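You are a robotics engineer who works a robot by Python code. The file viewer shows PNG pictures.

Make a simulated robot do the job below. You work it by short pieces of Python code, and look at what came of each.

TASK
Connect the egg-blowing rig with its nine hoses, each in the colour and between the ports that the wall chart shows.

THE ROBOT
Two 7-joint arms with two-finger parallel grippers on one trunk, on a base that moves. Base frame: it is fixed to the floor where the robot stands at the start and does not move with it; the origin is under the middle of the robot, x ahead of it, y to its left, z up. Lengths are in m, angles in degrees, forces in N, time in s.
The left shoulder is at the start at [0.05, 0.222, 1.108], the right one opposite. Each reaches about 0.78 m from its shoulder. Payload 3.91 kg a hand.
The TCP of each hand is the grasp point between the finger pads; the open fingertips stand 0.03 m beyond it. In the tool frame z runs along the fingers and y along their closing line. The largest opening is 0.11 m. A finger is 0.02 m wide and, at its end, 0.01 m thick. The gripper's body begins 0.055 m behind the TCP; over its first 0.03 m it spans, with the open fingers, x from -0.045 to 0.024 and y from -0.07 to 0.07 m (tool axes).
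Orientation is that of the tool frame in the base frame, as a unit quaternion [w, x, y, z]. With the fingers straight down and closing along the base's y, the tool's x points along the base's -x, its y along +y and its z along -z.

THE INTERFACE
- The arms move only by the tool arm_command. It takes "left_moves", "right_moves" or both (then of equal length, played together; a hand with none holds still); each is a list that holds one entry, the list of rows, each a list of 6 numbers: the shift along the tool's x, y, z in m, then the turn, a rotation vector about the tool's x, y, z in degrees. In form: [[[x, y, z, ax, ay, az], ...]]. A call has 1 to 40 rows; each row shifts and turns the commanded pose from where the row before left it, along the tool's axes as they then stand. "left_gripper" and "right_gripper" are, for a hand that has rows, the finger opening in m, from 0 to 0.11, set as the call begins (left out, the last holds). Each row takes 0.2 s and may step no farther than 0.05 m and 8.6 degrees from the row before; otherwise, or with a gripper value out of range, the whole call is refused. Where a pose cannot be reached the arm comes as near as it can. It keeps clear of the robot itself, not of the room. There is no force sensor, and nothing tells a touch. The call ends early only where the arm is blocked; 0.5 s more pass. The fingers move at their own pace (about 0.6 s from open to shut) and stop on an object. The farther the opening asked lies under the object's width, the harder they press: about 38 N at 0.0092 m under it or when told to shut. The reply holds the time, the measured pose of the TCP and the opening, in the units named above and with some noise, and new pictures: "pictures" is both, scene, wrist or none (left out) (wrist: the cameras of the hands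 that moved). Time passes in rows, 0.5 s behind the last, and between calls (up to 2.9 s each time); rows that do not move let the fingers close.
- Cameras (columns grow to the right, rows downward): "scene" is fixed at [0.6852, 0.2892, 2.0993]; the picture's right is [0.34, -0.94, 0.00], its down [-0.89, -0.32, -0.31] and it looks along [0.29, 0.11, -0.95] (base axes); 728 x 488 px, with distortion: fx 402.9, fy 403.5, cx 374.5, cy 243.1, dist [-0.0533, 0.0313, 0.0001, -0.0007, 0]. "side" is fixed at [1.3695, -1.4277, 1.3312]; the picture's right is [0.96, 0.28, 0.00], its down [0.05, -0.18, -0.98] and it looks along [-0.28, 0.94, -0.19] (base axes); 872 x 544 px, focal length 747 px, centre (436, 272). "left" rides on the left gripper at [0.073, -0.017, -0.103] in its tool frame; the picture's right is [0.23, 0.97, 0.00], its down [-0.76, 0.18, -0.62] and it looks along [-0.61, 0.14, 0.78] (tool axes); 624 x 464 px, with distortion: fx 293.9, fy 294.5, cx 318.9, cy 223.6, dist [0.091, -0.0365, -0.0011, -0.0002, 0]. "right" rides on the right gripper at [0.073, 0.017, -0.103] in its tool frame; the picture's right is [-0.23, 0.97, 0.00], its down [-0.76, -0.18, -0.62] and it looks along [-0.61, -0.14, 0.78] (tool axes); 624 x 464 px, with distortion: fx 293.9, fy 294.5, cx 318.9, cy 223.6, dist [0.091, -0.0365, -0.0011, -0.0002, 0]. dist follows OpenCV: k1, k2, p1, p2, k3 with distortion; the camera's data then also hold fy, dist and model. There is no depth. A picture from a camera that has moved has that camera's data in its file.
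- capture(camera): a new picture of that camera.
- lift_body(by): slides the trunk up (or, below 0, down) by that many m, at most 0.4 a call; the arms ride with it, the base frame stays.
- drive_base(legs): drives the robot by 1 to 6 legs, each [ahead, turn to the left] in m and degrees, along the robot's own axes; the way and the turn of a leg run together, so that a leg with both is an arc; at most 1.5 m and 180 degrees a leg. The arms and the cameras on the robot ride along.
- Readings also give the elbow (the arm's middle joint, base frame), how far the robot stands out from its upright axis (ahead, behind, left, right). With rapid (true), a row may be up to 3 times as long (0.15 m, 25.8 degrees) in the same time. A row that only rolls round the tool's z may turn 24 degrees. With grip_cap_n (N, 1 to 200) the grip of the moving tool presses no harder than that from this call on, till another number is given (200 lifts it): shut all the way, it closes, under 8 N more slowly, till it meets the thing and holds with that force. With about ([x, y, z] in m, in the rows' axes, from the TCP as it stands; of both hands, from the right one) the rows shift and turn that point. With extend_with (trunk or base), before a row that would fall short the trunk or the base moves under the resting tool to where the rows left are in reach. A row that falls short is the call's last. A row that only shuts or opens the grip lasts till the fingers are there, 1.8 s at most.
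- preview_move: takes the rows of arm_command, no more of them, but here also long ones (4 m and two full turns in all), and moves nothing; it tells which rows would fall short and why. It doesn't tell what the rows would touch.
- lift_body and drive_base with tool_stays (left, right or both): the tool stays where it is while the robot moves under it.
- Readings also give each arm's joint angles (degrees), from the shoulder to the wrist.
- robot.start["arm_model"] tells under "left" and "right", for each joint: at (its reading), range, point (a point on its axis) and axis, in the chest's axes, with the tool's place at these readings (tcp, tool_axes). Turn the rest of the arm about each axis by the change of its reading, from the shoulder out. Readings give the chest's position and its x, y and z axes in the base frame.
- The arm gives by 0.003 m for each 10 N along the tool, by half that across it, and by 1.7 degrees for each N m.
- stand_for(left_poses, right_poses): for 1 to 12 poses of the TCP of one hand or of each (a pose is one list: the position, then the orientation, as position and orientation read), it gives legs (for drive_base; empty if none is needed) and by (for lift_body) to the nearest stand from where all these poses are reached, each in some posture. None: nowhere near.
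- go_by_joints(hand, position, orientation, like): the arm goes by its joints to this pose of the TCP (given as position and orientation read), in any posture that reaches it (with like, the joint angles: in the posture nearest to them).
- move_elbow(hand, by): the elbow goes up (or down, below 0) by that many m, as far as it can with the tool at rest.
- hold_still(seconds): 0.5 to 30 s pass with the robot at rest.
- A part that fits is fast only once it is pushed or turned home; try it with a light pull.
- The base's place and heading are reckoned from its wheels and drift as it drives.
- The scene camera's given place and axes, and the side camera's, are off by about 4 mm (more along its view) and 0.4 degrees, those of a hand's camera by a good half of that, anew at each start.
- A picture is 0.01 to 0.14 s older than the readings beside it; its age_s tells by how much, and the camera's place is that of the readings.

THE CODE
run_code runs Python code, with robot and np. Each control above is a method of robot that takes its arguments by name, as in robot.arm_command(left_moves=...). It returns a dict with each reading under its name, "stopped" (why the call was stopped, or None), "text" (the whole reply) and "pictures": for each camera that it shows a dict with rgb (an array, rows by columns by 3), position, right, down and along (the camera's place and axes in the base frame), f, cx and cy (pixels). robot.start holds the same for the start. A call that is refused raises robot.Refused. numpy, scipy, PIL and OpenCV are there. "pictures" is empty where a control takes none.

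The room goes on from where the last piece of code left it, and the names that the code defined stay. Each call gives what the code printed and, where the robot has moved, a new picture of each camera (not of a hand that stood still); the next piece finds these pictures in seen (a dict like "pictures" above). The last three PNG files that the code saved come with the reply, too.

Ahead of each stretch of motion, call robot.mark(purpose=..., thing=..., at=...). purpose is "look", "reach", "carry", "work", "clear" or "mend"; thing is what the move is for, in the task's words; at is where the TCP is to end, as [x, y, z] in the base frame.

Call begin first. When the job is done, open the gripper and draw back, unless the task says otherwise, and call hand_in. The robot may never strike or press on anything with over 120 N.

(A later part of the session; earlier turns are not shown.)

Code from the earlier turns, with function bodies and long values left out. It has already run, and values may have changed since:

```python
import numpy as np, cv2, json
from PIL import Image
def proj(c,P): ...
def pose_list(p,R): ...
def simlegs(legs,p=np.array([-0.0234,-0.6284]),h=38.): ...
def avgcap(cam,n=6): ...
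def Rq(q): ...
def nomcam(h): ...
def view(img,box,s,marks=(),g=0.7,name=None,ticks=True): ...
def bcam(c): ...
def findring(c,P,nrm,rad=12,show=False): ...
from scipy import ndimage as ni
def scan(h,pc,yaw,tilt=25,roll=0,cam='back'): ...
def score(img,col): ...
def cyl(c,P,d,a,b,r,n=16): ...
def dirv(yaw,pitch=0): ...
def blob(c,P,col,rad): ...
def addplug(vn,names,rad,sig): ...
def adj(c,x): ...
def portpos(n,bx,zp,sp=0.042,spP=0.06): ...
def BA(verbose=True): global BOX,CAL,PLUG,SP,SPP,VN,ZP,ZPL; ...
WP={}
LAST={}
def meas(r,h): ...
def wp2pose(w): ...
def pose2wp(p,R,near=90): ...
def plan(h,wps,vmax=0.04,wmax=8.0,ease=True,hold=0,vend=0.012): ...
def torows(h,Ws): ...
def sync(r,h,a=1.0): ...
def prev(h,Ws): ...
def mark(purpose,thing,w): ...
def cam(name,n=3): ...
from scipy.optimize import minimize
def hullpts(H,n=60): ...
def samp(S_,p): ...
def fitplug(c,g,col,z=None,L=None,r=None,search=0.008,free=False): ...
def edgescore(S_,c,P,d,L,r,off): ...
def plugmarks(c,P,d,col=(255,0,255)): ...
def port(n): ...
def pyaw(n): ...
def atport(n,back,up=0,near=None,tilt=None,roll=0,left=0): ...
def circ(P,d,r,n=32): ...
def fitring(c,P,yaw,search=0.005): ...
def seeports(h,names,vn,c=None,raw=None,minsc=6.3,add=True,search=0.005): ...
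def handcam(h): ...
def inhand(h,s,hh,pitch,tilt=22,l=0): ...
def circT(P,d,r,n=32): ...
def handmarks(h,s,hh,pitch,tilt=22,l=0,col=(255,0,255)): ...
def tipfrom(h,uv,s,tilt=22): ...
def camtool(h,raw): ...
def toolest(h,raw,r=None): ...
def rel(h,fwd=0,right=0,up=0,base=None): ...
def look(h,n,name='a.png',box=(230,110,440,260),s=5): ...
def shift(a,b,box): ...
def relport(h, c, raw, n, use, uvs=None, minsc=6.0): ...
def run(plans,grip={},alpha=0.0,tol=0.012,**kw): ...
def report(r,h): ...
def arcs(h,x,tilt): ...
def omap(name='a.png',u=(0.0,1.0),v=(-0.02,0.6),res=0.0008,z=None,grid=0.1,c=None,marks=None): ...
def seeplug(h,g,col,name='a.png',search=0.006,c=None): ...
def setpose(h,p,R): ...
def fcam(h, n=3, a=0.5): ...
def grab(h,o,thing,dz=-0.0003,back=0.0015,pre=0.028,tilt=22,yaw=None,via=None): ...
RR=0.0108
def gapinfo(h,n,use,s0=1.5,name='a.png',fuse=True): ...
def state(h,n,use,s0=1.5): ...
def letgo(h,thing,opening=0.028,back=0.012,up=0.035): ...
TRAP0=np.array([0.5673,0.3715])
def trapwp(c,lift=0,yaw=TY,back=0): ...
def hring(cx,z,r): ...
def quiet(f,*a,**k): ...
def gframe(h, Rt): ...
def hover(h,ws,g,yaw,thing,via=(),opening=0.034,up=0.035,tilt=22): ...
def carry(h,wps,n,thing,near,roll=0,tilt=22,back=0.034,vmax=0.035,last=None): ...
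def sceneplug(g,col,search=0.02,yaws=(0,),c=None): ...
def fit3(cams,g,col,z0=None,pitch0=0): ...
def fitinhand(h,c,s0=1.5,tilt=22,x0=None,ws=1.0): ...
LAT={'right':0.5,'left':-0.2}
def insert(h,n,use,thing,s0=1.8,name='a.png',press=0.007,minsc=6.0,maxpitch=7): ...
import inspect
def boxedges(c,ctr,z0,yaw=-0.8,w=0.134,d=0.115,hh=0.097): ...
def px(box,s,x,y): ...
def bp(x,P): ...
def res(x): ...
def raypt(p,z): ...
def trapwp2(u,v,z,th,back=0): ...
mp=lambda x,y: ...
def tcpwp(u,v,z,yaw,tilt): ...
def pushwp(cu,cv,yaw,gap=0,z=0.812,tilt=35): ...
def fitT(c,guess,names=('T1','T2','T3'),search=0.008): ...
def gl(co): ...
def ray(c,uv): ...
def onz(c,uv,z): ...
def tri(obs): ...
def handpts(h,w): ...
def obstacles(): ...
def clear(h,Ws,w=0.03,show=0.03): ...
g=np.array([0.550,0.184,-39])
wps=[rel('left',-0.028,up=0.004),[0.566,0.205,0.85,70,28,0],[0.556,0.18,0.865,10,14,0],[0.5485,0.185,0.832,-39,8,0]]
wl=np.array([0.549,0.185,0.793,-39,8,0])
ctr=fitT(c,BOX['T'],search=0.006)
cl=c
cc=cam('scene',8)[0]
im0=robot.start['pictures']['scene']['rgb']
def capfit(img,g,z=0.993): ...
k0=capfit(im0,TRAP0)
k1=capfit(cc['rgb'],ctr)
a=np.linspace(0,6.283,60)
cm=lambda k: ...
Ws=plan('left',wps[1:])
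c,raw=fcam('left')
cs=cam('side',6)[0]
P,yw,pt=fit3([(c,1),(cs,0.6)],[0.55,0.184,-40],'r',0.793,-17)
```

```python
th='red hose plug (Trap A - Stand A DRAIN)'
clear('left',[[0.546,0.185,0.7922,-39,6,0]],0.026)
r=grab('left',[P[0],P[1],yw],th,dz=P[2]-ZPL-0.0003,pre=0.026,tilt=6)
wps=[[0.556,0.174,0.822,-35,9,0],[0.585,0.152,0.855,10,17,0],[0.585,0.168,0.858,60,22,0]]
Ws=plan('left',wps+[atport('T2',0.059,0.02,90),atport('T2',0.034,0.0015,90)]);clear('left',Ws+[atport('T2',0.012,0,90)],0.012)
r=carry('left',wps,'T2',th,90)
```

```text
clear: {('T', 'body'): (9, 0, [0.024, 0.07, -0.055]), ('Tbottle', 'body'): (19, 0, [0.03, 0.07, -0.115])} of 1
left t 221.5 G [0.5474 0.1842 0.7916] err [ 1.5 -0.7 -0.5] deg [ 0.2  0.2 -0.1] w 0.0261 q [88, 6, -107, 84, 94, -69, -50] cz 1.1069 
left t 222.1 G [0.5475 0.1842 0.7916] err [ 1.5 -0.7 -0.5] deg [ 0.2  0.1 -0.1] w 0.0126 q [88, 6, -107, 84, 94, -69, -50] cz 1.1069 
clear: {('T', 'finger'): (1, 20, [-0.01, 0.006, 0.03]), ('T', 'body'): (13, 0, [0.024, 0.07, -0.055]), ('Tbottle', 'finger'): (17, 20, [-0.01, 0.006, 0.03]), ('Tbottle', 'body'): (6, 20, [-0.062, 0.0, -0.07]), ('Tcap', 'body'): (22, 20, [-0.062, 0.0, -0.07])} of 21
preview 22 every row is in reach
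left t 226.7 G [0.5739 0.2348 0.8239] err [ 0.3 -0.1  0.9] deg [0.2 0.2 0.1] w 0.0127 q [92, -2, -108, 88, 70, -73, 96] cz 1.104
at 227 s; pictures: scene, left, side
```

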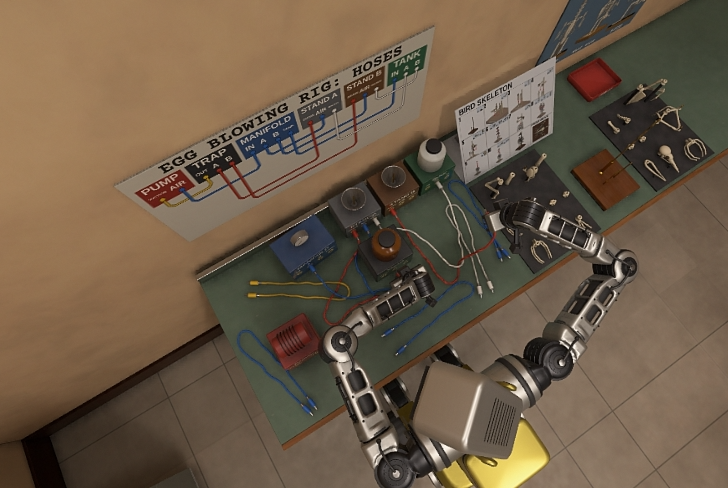

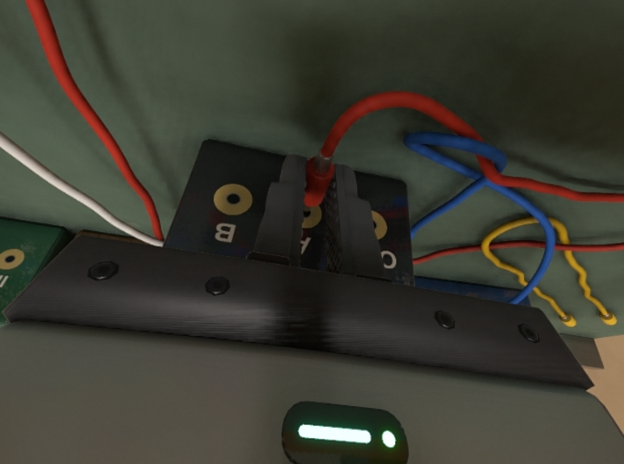

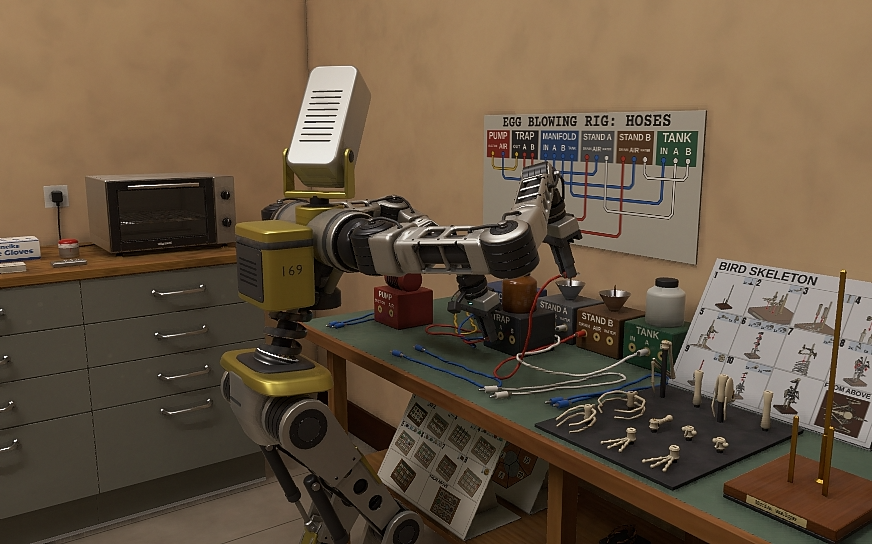

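```python
def handpts(h,w):
    P=[]
    def bx(x0,x1,y0,y1,z0,z1,n=(4,4,3)): P.extend([[x,y,z] for x in np.linspace(x0,x1,n[0]) for y in np.linspace(y0,y1,n[1]) for z in np.linspace(z0,z1,n[2])])
    for s_ in(1,-1):
        for z,t in((0.03,0.01),(0.0,0.014),(-0.03,0.02),(-0.055,0.028)): bx(-0.01,0.01,s_*w/2,s_*min(w/2+t,0.07),z,z,(2,2,1))
    nf=len(P)
    bx(-0.028,0.024,-0.07,0.07,-0.085,-0.055,(5,9,3));bx(-0.03,0.03,-0.07,0.07,-0.115,-0.085,(4,9,2));bx(-0.046,-0.03,-0.02,0.02,-0.11,-0.055,(2,3,3))
    y=-0.017 if h=='left' else 0.017;bx(0.055,0.093,y-0.022,y+0.022,-0.125,-0.09,(3,3,3))
    for z in np.arange(-0.27,-0.11,0.02):
        for a in np.arange(0,6.28,0.52): P.append([0.046*np.cos(a),0.046*np.sin(a),z])
    return np.array(P),nf
ok=insert('left','T2',['T1','T2','T3'],th)
```

```text
hand [ 2.2 -0.5  0.4  0.2] port [33.8  0.5 -1.3] gap 5.1 right 0.7 up -0.0
   port [23.7  0.  -2.4] shoulder gap 9.6 give 1.7
   port [17.  -0.1 -2.3] shoulder gap 2.8 give 7.8
   port [17.  -0.1 -2.2] shoulder gap 2.9 give -1.5
SEATED
at 231 s; pictures: scene, left, side, a.png
```

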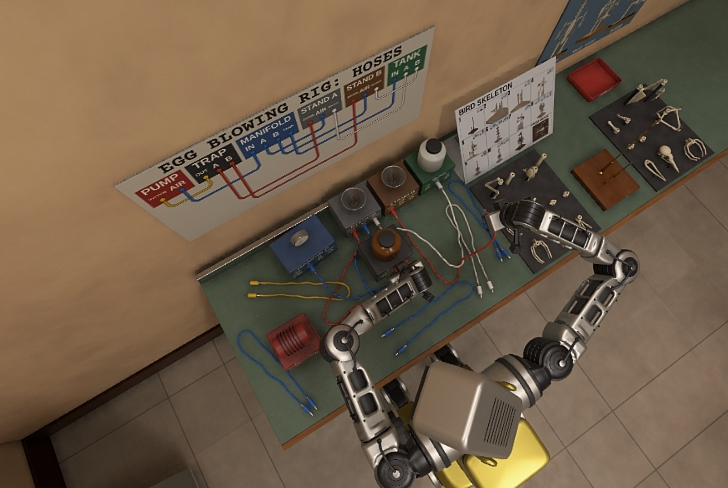

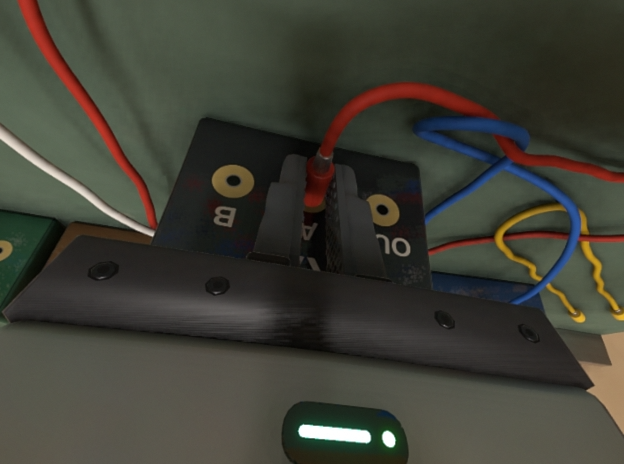

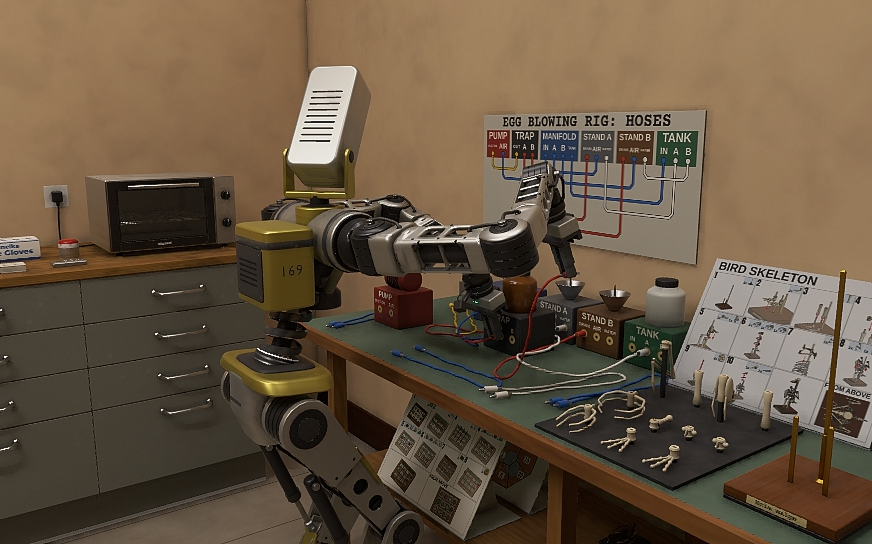

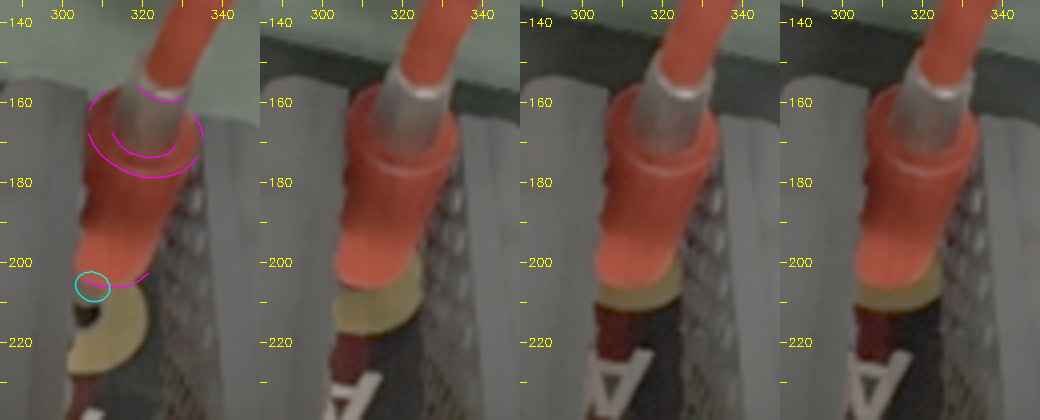

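```python
ws=letgo('left',th,opening=0.026)
WL=plan('left',ws+[[0.52,0.235,0.90,89,20,0],[0.44,0.28,0.89,88,14,0],[0.413,0.30,0.85,88,12,0]])
clear('left',WL,0.026);okl=prev('left',WL+[np.array([0.413,0.305,0.787,88,12,0])])
th='red hose plug (Trap B - Stand B DRAIN)'
WR=plan('right',[[0.76,0.17,0.975,-276,22,0],[0.655,0.165,0.89,-271,22,0],atport('T3',0.059,0.02,-270),atport('T3',0.034,0.0015,-270)],vmax=0.035,vend=0.007)
clear('right',WR,0.012);okr=prev('right',WR+[np.array(atport('T3',0.004,0.002,-270,19))])
print(len(WL),len(WR))
WR=[WP['right']]*3+WR
print([round(np.linalg.norm(np.array(a[:3])-b[:3]),2) for a,b in zip(WL+[WL[-1]]*10,WR)])
if okl and okr:
    mark('carry',th,atport('T3',0.015,0.002,-270))
    r=run({'left':WL,'right':WR})
```

```text
left t 231.6 G [0.5769 0.2496 0.8216] err [ 2.  -1.6 -1.3] deg [ 0.2 -0.3 -0.2] w 0.0252 q [93, -2, -109, 84, 72, -71, 93] cz 1.1043 
clear: {('T', 'finger'): (11, 0, [-0.01, -0.023, 0.03]), ('Tbottle', 'finger'): (27, 0, [-0.01, 0.013, 0.03]), ('Tbottle', 'body'): (25, 0, [-0.046, 0.0, -0.055])} of 9
preview 10 every row is in reach
clear: {('T', 'finger'): (23, 13, [-0.01, 0.006, 0.03])} of 14
preview 15 right hand would fall short: row 10, 11, 12, 13, 14, 15 (row 10: the arm would meet the other arm; short by 0.03 m and 0.0 degrees; the last pose is in reach with the trunk moved by -0.15 m; with extend_with the robot looks for a place from which the rows are in reach)
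9 14
[np.float64(0.34), np.float64(0.33), np.float64(0.33), np.float64(0.35), np.float64(0.37), np.float64(0.38), np.float64(0.39), np.float64(0.38), np.float64(0.36), np.float64(0.33), np.float64(0.31), np.float64(0.28), np.float64(0.26), np.float64(0.23), np.float64(0.22), np.float64(0.22), np.float64(0.21)]
at 232 s; pictures: scene, left, side
```

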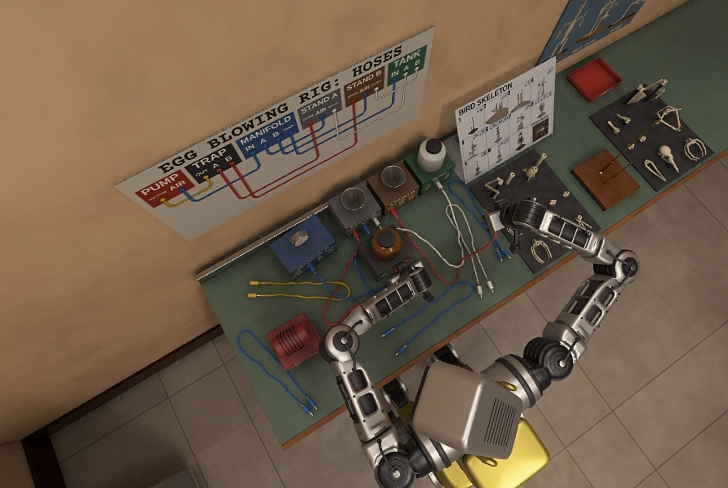

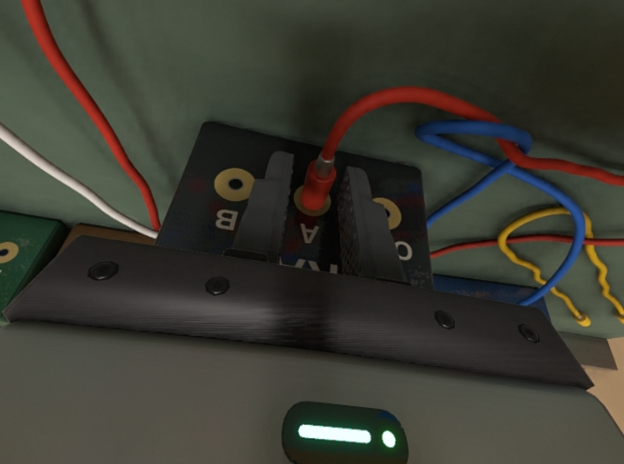

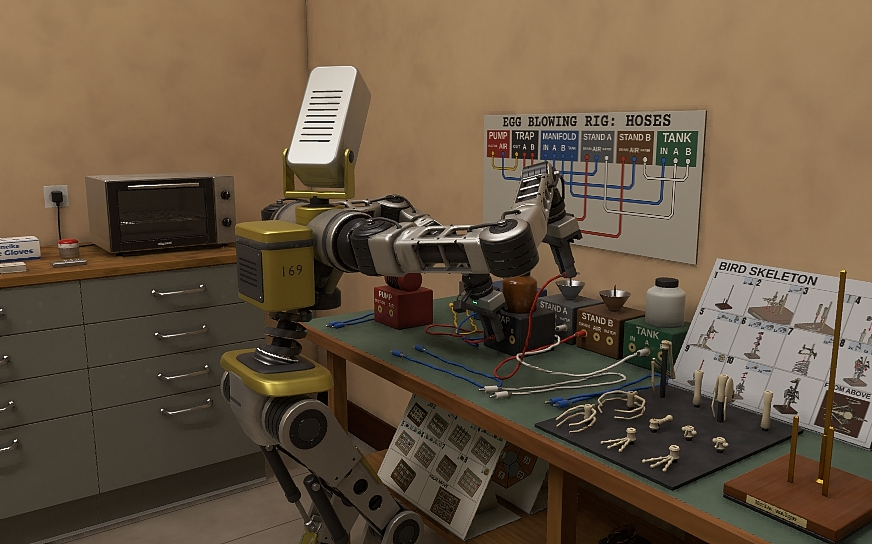

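```python
def prev2(plans):
    n=max(len(v) for v in plans.values());a={h+'_moves':[torows(h,list(v)+[v[-1]]*(n-len(v)))] for h,v in plans.items()}
    t=robot.preview_move(**a)['text'];print('preview',n,t);return 'fall short' not in t
if prev2({'left':WL,'right':WR+[np.array(atport('T3',0.004,0.002,-270,19))]}):
    mark('carry',th,atport('T3',0.015,0.002,-270))
    r=run({'left':WL,'right':WR})
```

```text
preview 18 every row is in reach
left t 236.1 G [0.4136 0.2989 0.8502] err [ 0.5 -1.1  0.2] deg [ 0.1 -0.1 -0.3] w 0.0252 q [95, 24, -106, 89, 84, -71, 65] cz 1.1065 
right t 236.1 G [0.6162 0.2347 0.8208] err [ 0.3  0.5 -2.1] deg [ 0.  -0.2 -0.2] w 0.0121 q [83, 38, -99, 114, 58, -77, 82] cz 1.1065
at 236 s; pictures: scene, right, left, side
```

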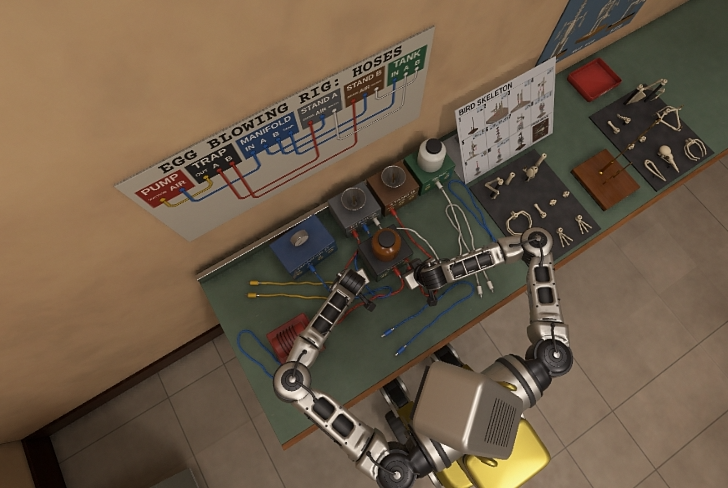

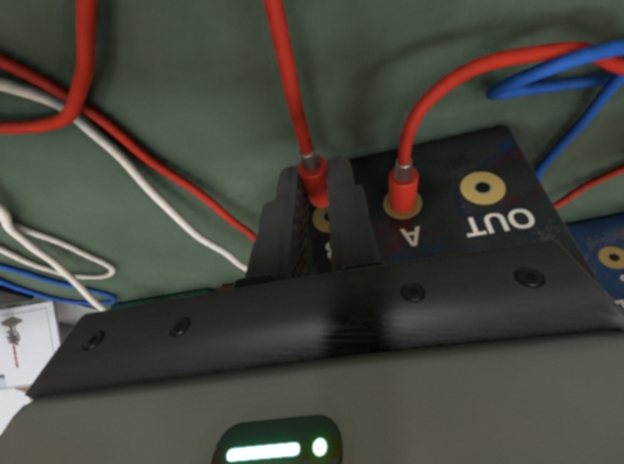

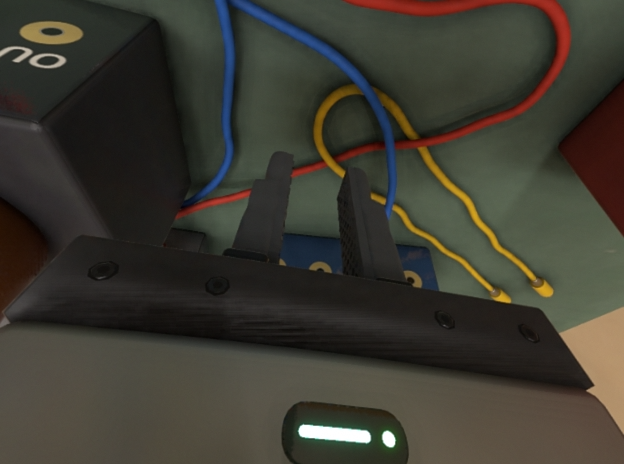

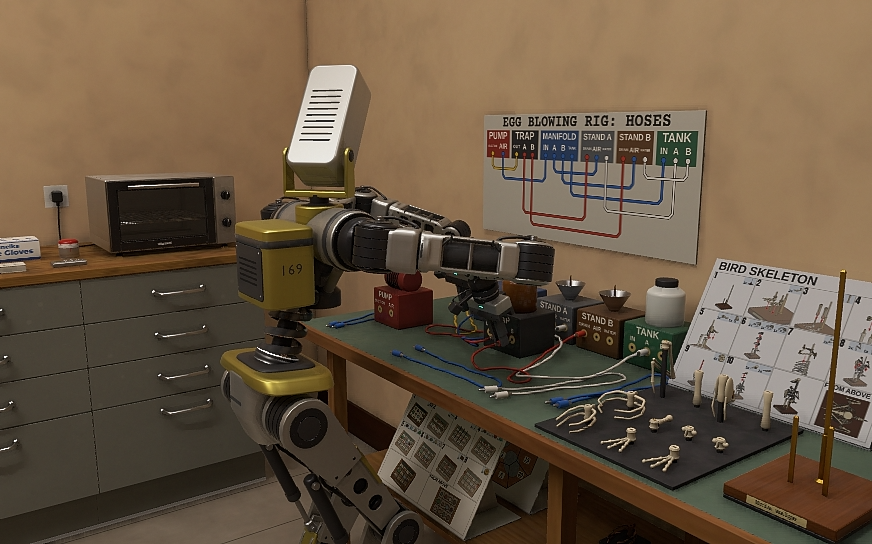

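```python
ok=insert('right','T3',['T1','T2','T3'],th)
```

```text
hand [ 2.  -0.8  2.1 -0.1] port [34.7  0.  -0.3] gap 6.2 right -0.5 up 1.3
   port [30.   1.5 -1.6] shoulder gap 16.1 give 7.4
NOT IN
at 237 s; pictures: scene, right, side, a.png
```

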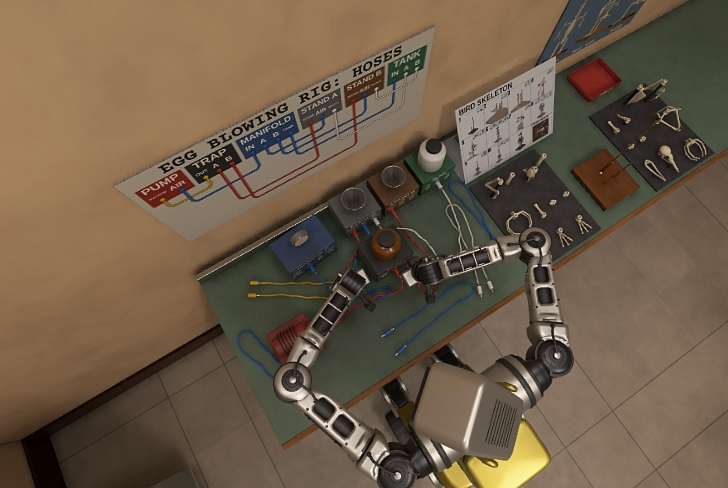

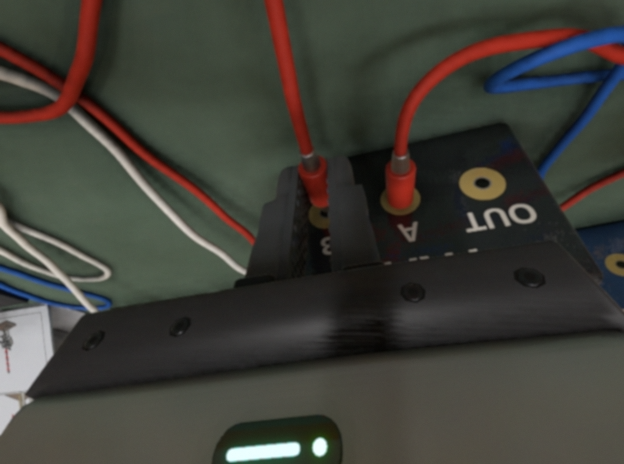

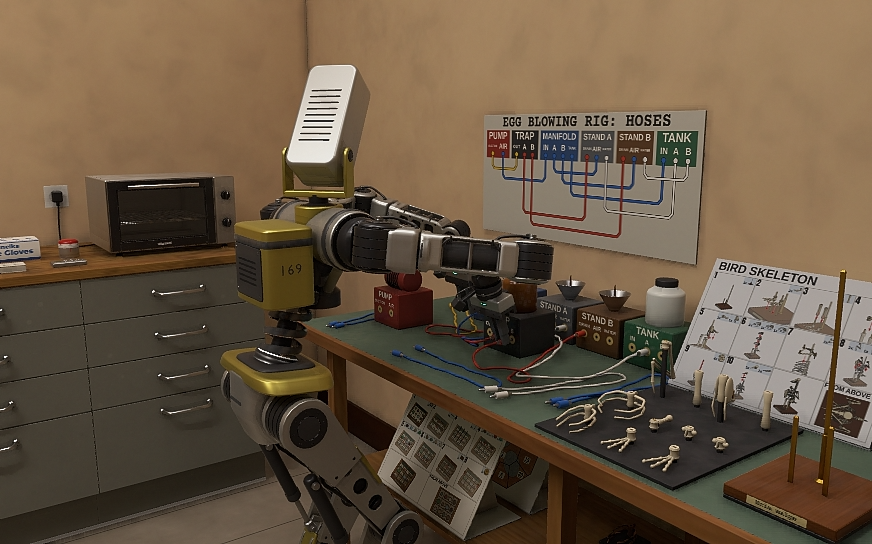

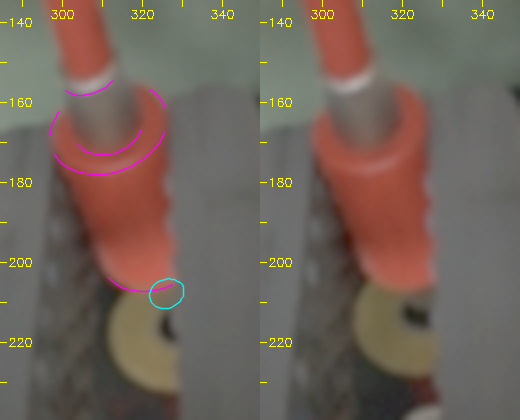

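```python
c,raw=cam('right',5)
x,mk=fitinhand('right',c,2.0,tilt=WP['right'][4])
o=relport('right',c,raw,'T3',['T1','T2','T3'],minsc=4)
for n in('T1','T2','T3'):
    Q,s=fitring(c,port(n),pyaw(n),0.006);print(n,((Q-port(n))*1e3).round(1),round(s,1));mk=mk+[(proj(c,circ(Q,dirv(pyaw(n)),RR)),(0,255,0),'c'),(proj(c,Q),(0,255,0))]
view(c['rgb'],(285,140,520,245),5,mk,g=0.5,name='a.png')
view(c['rgb'],(295,185,345,240),16,g=0.5,name='b.png')
print(WP['right'],LAT);report(LAST['r'],'right')
```

```text
in hand s,h,pitch,l [ 2.02 -0.95  0.04 -0.09] score 2.04
used ['T1', 'T2', 'T3'] pose fix [-0.83 -0.1  -0.93 -0.01 -0.07] sd [0.18 0.59 0.36] port in grip frame fwd,right,up [30.   1.5 -1.6]
T1 [ 0.9 -0.   1.1] 14.0
T2 [ 0.7 -0.   1.2] 7.9
T3 [ 1. -0.  1.] 6.6
[   0.6156    0.2465    0.8235 -270.8293   19.9516   -0.0931] {'right': 0.5, 'left': -0.2}
right t 237.4 G [0.6165 0.2388 0.8227] err [ 0.7 -7.4 -0.7] deg [-0.7 -0.3 -0.2] w 0.0121 q [83, 37, -98, 111, 62, -77, 78] cz 1.1065
at 237 s; pictures: a.png, b.png
```

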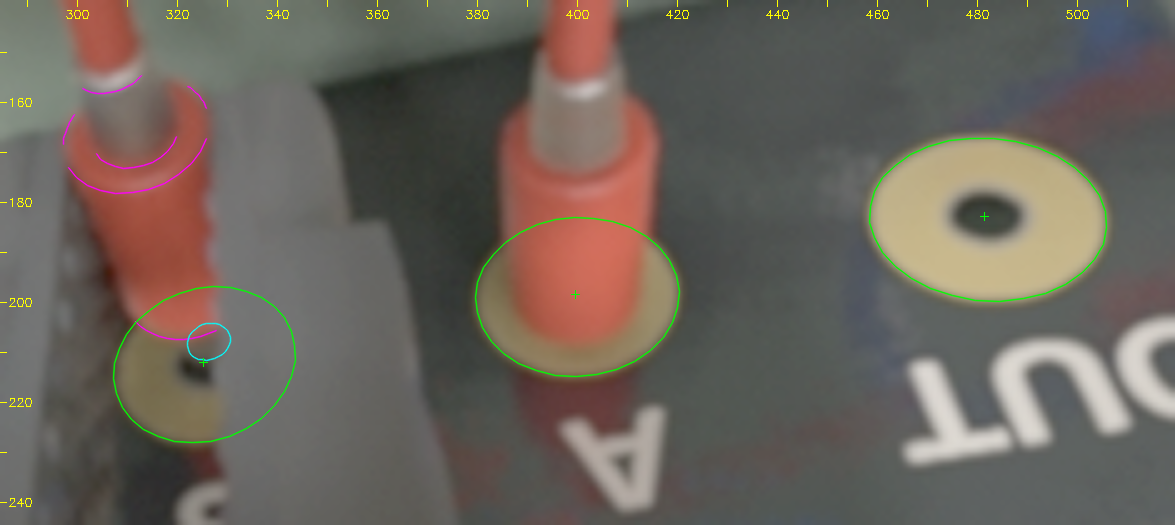

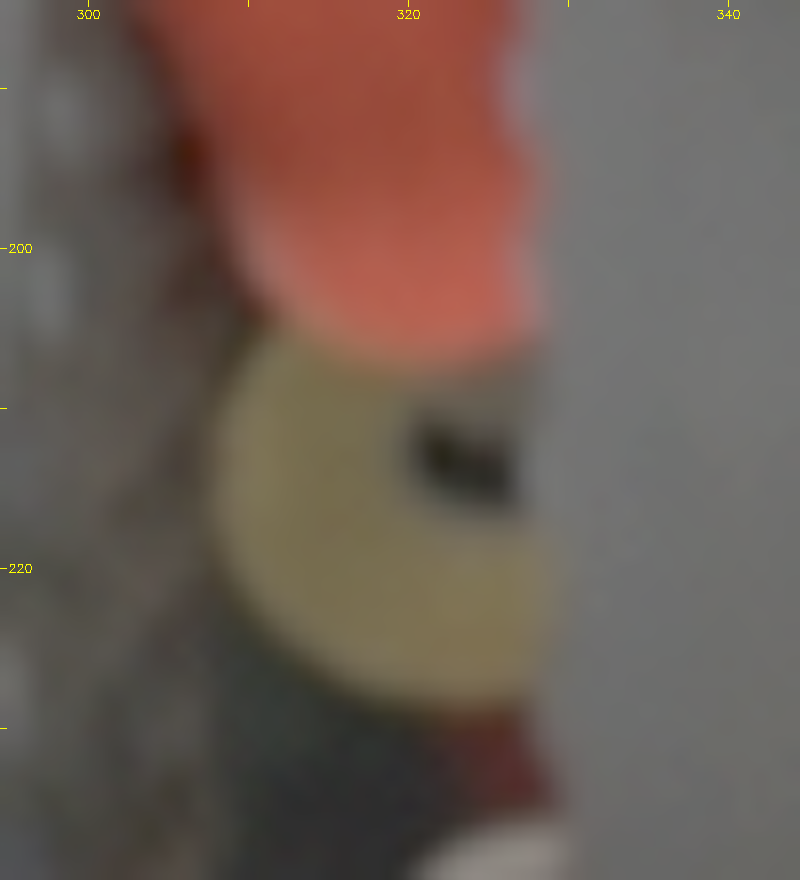

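```python
src=inspect.getsource(insert)
src=src.replace("if np.hypot(dr,du)>2.0 or abs(dp)>3 or gap>10:","if gap>5.0 or np.hypot(dr,du)>2.0 or abs(dp)>3:").replace("max(gap-4.0,0)","max(gap-3.0,0)")
print(src[src.index('if gap>5.0'):][:260])
import linecache
def redefine(src,nm):
    linecache.cache[nm]=(len(src),None,src.splitlines(True),nm);exec(compile(src,nm,'exec'),globals())
redefine(src,'ins2')
w=rel('right',-0.0095,right=0.0007,up=0.001);mark('mend',th,w)
r=run({'right':plan('right',[w],vend=0.004)})
c,raw=fcam('right',5)
x,mk=fitinhand('right',c,2.0,tilt=WP['right'][4])
o=relport('right',c,raw,'T3',['T1','T2','T3'],minsc=5)
Q,s=fitring(c,port('T3'),pyaw('T3'),0.006);mk=mk+[(proj(c,circ(Q,dirv(pyaw('T3')),RR)),(0,255,0),'c'),(proj(c,Q),(0,255,0))]
view(c['rgb'],(295,185,345,240),14,mk,g=0.5,name='b.png')
```

```text
if gap>5.0 or np.hypot(dr,du)>2.0 or abs(dp)>3:
        go(plan(h,[shiftby(max(gap-3.0,0),dr,du+(0 if dp else -24*np.radians(x[2])),dp)],vend=0.003))
        x,o,gap,dr,du=measure();dp=0
        assert max(abs(dr),abs(du))<3
    if not dp: du-=24*np.radians(x[
right t 238.1 G [0.6157 0.2365 0.825 ] err [-0.5 -0.7  0.4] deg [ 0.5 -0.1 -0.2] w 0.0121 q [83, 38, -98, 113, 60, -77, 80] cz 1.1061 
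in hand s,h,pitch,l [ 2.   -0.92  0.25 -0.05] score 2.01
used ['T1', 'T2', 'T3'] pose fix [-0.88 -0.5   0.04 -0.02  0.01] sd [0.19 0.61 0.37] port in grip frame fwd,right,up [31.7  0.7 -3.2]
at 238 s; pictures: scene, side, b.png
```

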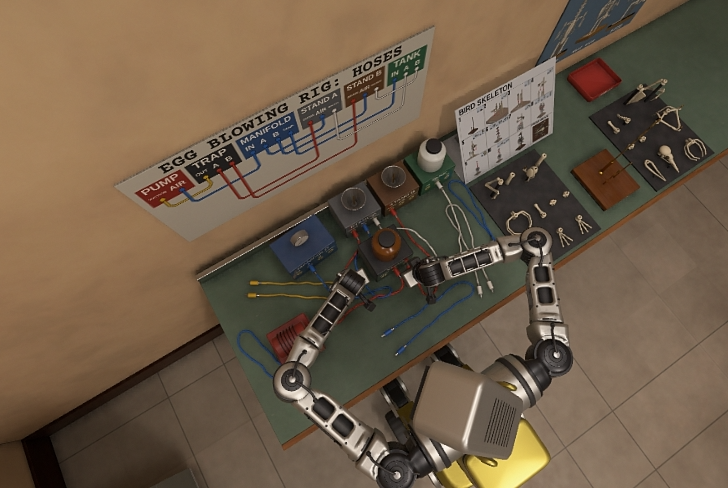

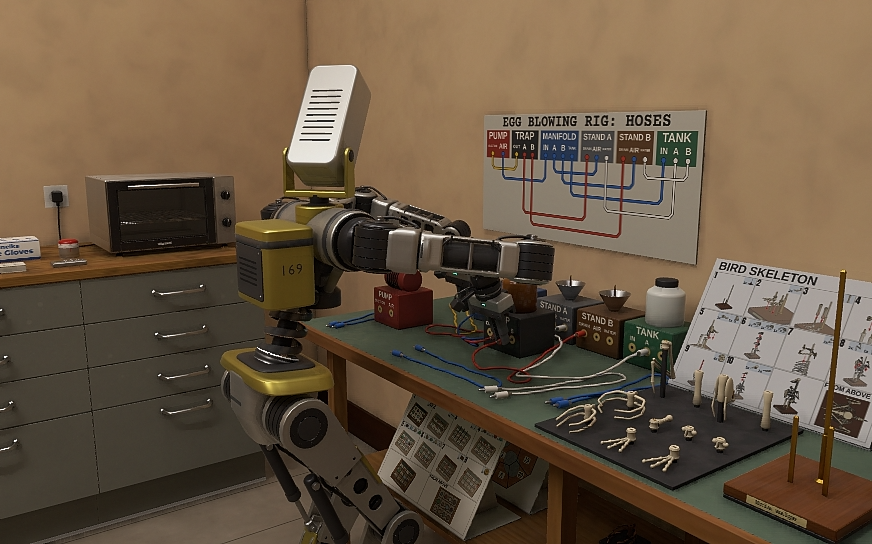

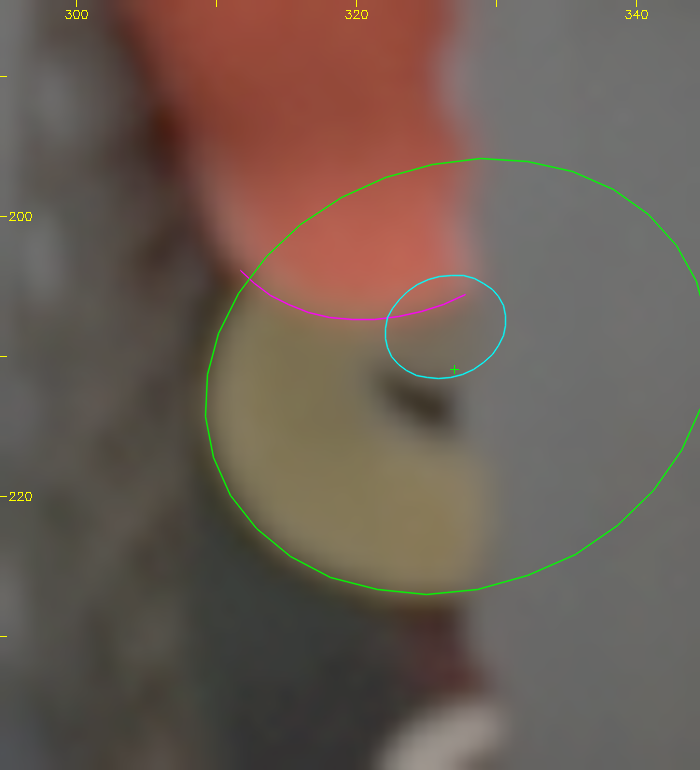

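```python
LAT['right']=0.15
ok=insert('right','T3',['T1','T2','T3'],th,minsc=5.5)
```

```text
hand [ 1.8 -0.8  0.2 -0. ] port [31.7  0.7 -3.2] gap 3.4 right 0.6 up -1.6
   port [23.8  0.3 -3.4] shoulder gap 10.0 give 0.2
   port [17.   0.3 -3.1] shoulder gap 3.2 give 6.5
   port [17.4  0.3 -3.2] shoulder gap 3.6 give 8.8
   port [16.8  0.5 -2.6] shoulder gap 3.0 give -1.9
SEATED
at 242 s; pictures: scene, right, side, a.png
```

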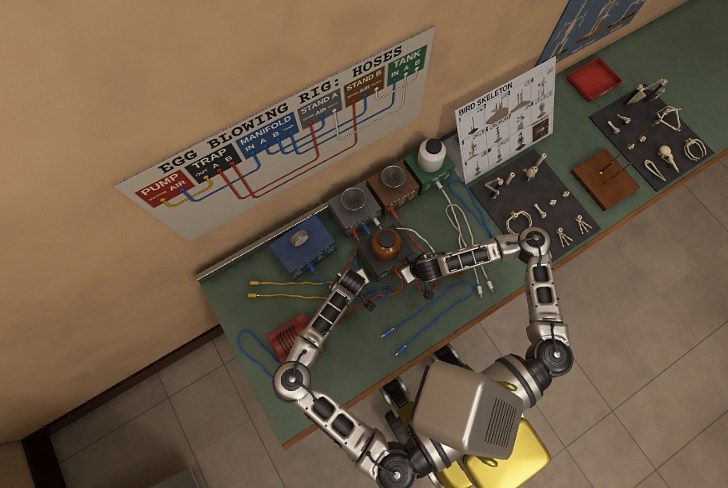

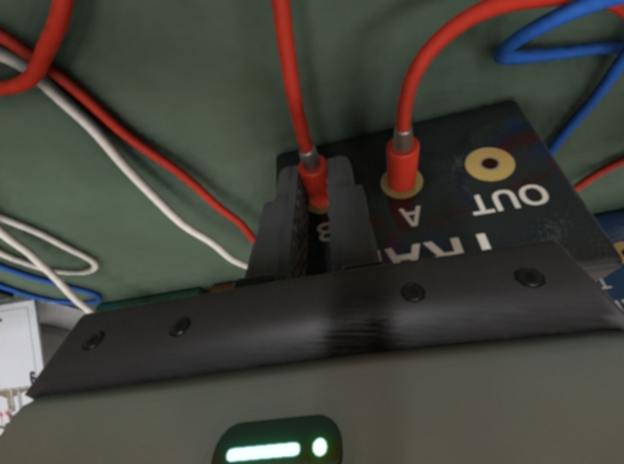

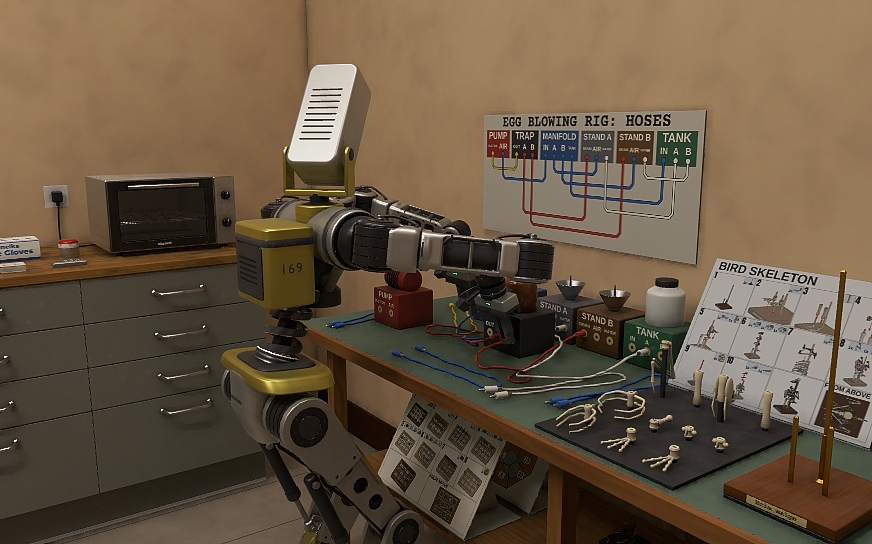

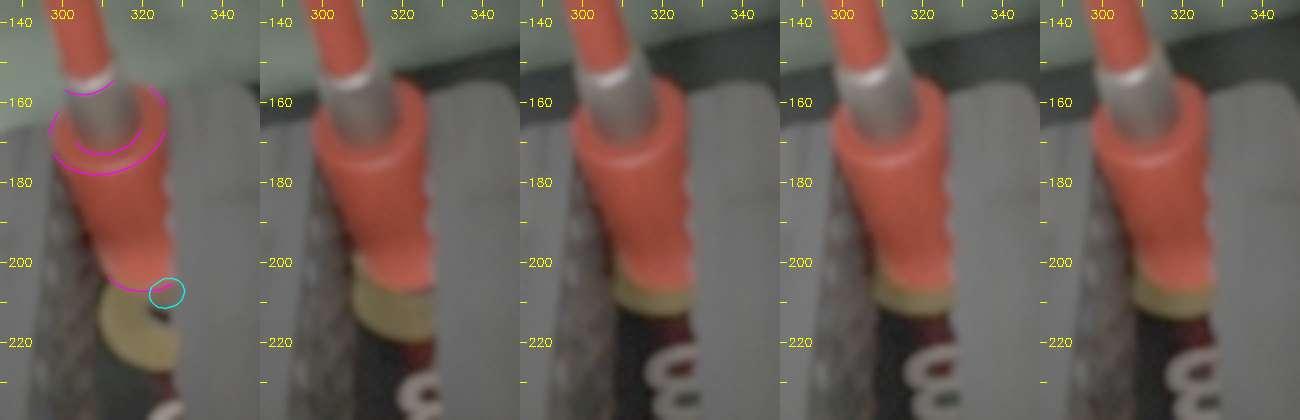

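```python
cc=omap('a.png',(0.66,1.2),(-0.02,0.62),0.0006,grid=0.05)
cs=cam('side',6)[0];view(cs['rgb'],(540,250,780,440),5,g=0.6,name='b.png')
im0=robot.start['pictures']['scene']['rgb'];view(cc['rgb'],(420,100,560,270),7,name='c.png')
```

```text
at 242 s; pictures: a.png, b.png, c.png
```

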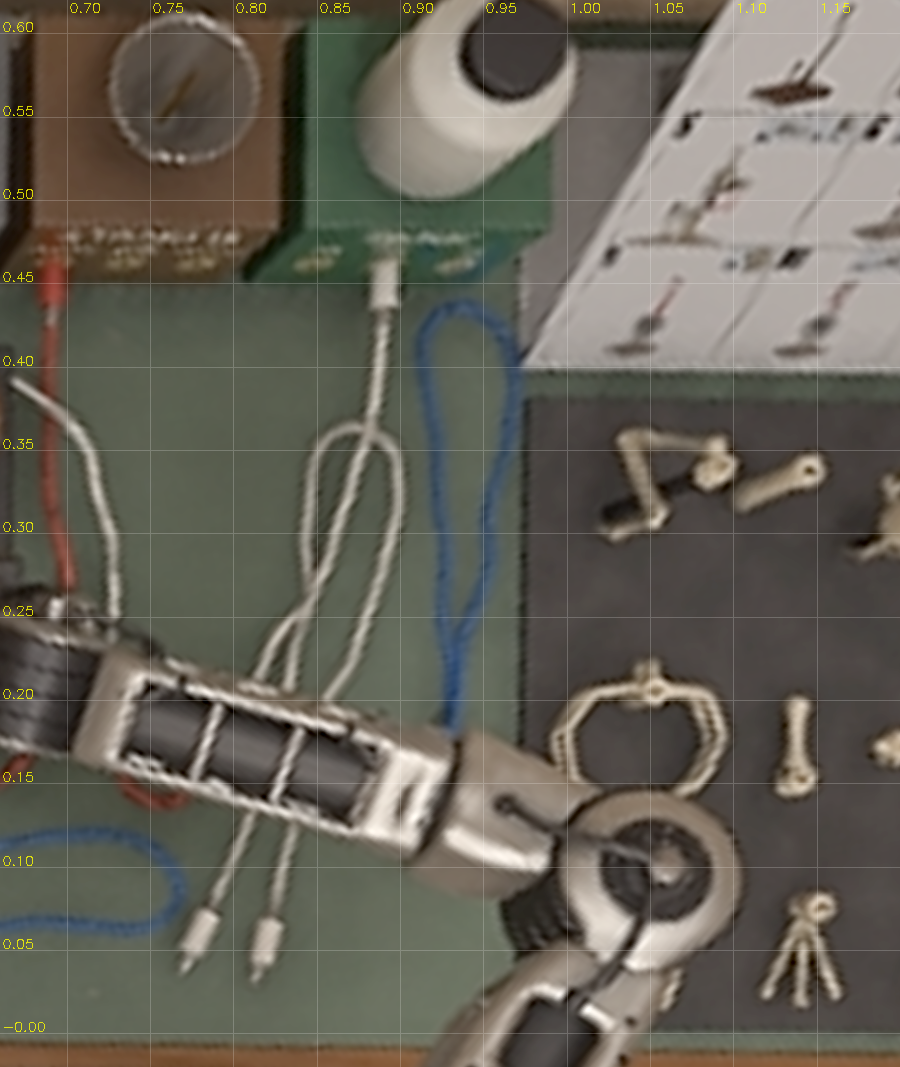

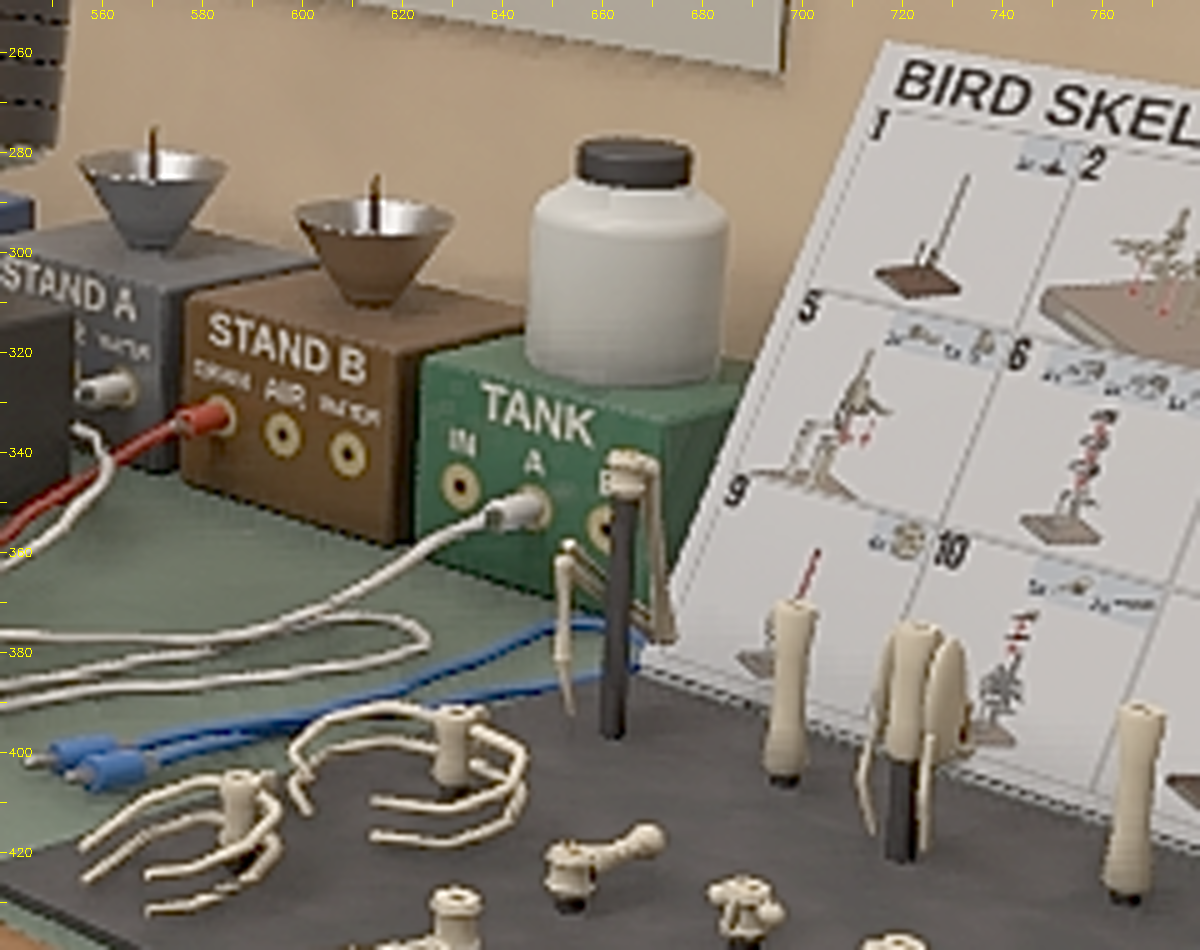

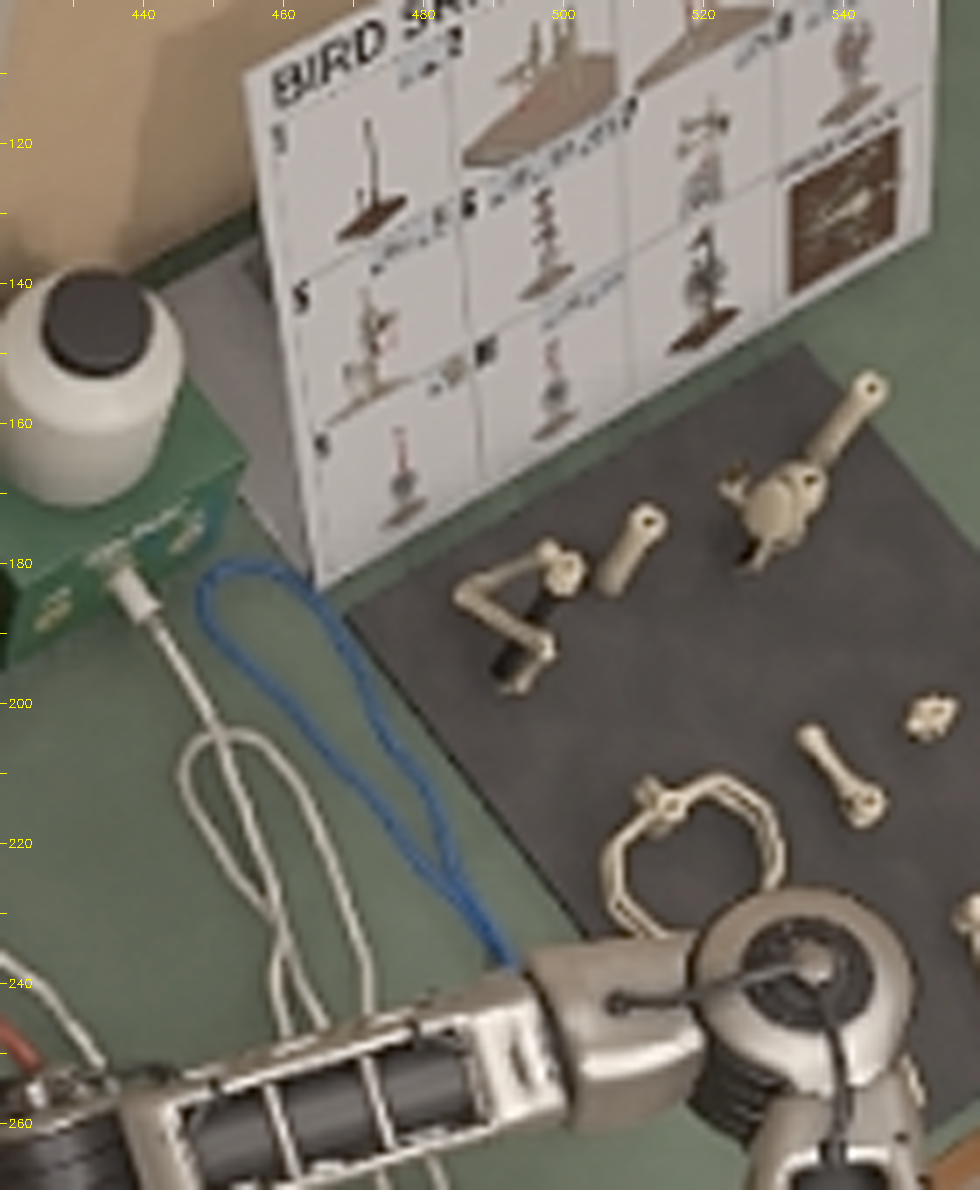

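```python
PT_=tri([(cc,(454.5,110)),(cs,(716.5,258))])[0];PB_=tri([(cc,(464.5,184)),(cs,(666,380))])[0];print(PT_,PB_,tri([(cc,(500,181)),(cs,(665.5,341))]),tri([(cc,(485.5,184.5)),(cs,(673,377))]))
_ob0=obstacles
def obstacles():
    ob=_ob0()+[('wing','c',np.array([1.025,0.315]),0.033,0.905),('ribs','b',np.array([1.04,0.11]),0,0.06,0.11,0.822)]
    for t in np.linspace(0.05,1,20):
        p=PB_+t*(PT_-PB_);ob.append(('poster','b',np.array([p[0]+0.15,p[1]+0.05]),0,0.15,0.055,p[2]))
    return ob
for ro in(0,-8,-15): clear('right',[atport('K3',b,u,-270,22,ro) for b,u in((0.1,0.05),(0.059,0.02),(0.034,0),(0.012,0))],0.026)
gW=sceneplug([0.778,0.06,-108],'w',c=cc);gW2=sceneplug([0.82,0.055,-102],'w',c=cc)
ws=letgo('right',th,opening=0.026)
c,raw=cam('right',4);view(c['rgb'],(285,125,440,235),7,g=0.5,name='b.png')
th='white hose plug (Stand B WATER - Tank B)'
via=[[0.67,0.18,0.90,-240,22,0],[0.75,0.09,0.89,-160,22,0]]
clear('right',plan('right',ws+via+[[*gW[:2],ZPL+0.035,gW[2],22,0]]),0.03)
r=hover('right',ws,gW,gW[2],th,via=via,opening=0.03)
c,raw=fcam('right');o=seeplug('right',gW,'w',c=c)
```

```text
[0.9776 0.55   1.0435] [0.9722 0.4007 0.7882] (array([1.0268, 0.3145, 0.9034]), array([ 0.2, -1.1, -0.6,  0.3])) (array([1.0227, 0.3525, 0.8183]), array([ 0.2, -1. , -0.5,  0.3]))
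clear: {('K', 'finger'): (1, 3, [-0.01, -0.023, 0.03]), ('Kbottle', 'finger'): (17, 3, [-0.01, 0.023, 0.03]), ('Kbottle', 'body'): (17, 3, [-0.046, 0.02, -0.055]), ('wing', 'body'): (11, 1, [0.024, -0.07, -0.055]), ('poster', 'finger'): (28, 3, [-0.01, -0.027, 0.0]), ('poster', 'body'): (30, 3, [-0.028, -0.053, -0.055])} of 4
clear: {('K', 'finger'): (1, 3, [-0.01, -0.023, 0.03]), ('K', 'body'): (24, 3, [-0.028, 0.07, -0.055]), ('Kbottle', 'finger'): (17, 3, [-0.01, 0.023, 0.03]), ('Kbottle', 'body'): (14, 3, [-0.046, 0.02, -0.055]), ('wing', 'body'): (23, 1, [0.024, -0.07, -0.055])} of 4
clear: {('K', 'finger'): (1, 3, [-0.01, -0.023, 0.03]), ('K', 'body'): (18, 3, [-0.028, 0.07, -0.055]), ('Kbottle', 'finger'): (18, 3, [-0.01, 0.023, 0.03]), ('Kbottle', 'body'): (13, 3, [-0.046, 0.02, -0.055])} of 4
scene plug [   0.7801    0.061  -115.9148] 8.2
scene plug [   0.8197    0.0551 -105.6589] 8.3
right t 242.4 G [0.6165 0.2507 0.8234] err [ 0.2 -1.   0.5] deg [-0.4  0.3  0.2] w 0.0261 q [83, 37, -97, 109, 61, -75, 77] cz 1.1086 
clear: {('T', 'finger'): (10, 0, [-0.01, 0.025, 0.03]), ('Tbottle', 'finger'): (27, 0, [-0.01, 0.025, 0.03]), ('Tbottle', 'body'): (24, 0, [-0.046, 0.02, -0.055])} of 22
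preview 23 every row is in reach
right t 247.3 G [0.7824 0.0629 0.8236] err [ 1.5  0.2 -0.3] deg [-0.3  0.2  0.4] w 0.0303 q [81, 75, -96, 117, 102, -87, -115] cz 1.1048 
plug [   0.7784    0.0593 -116.4855] moved [-1.7 -1.7] score 8.5
at 247 s; pictures: scene, right, side, b.png, a.png
```

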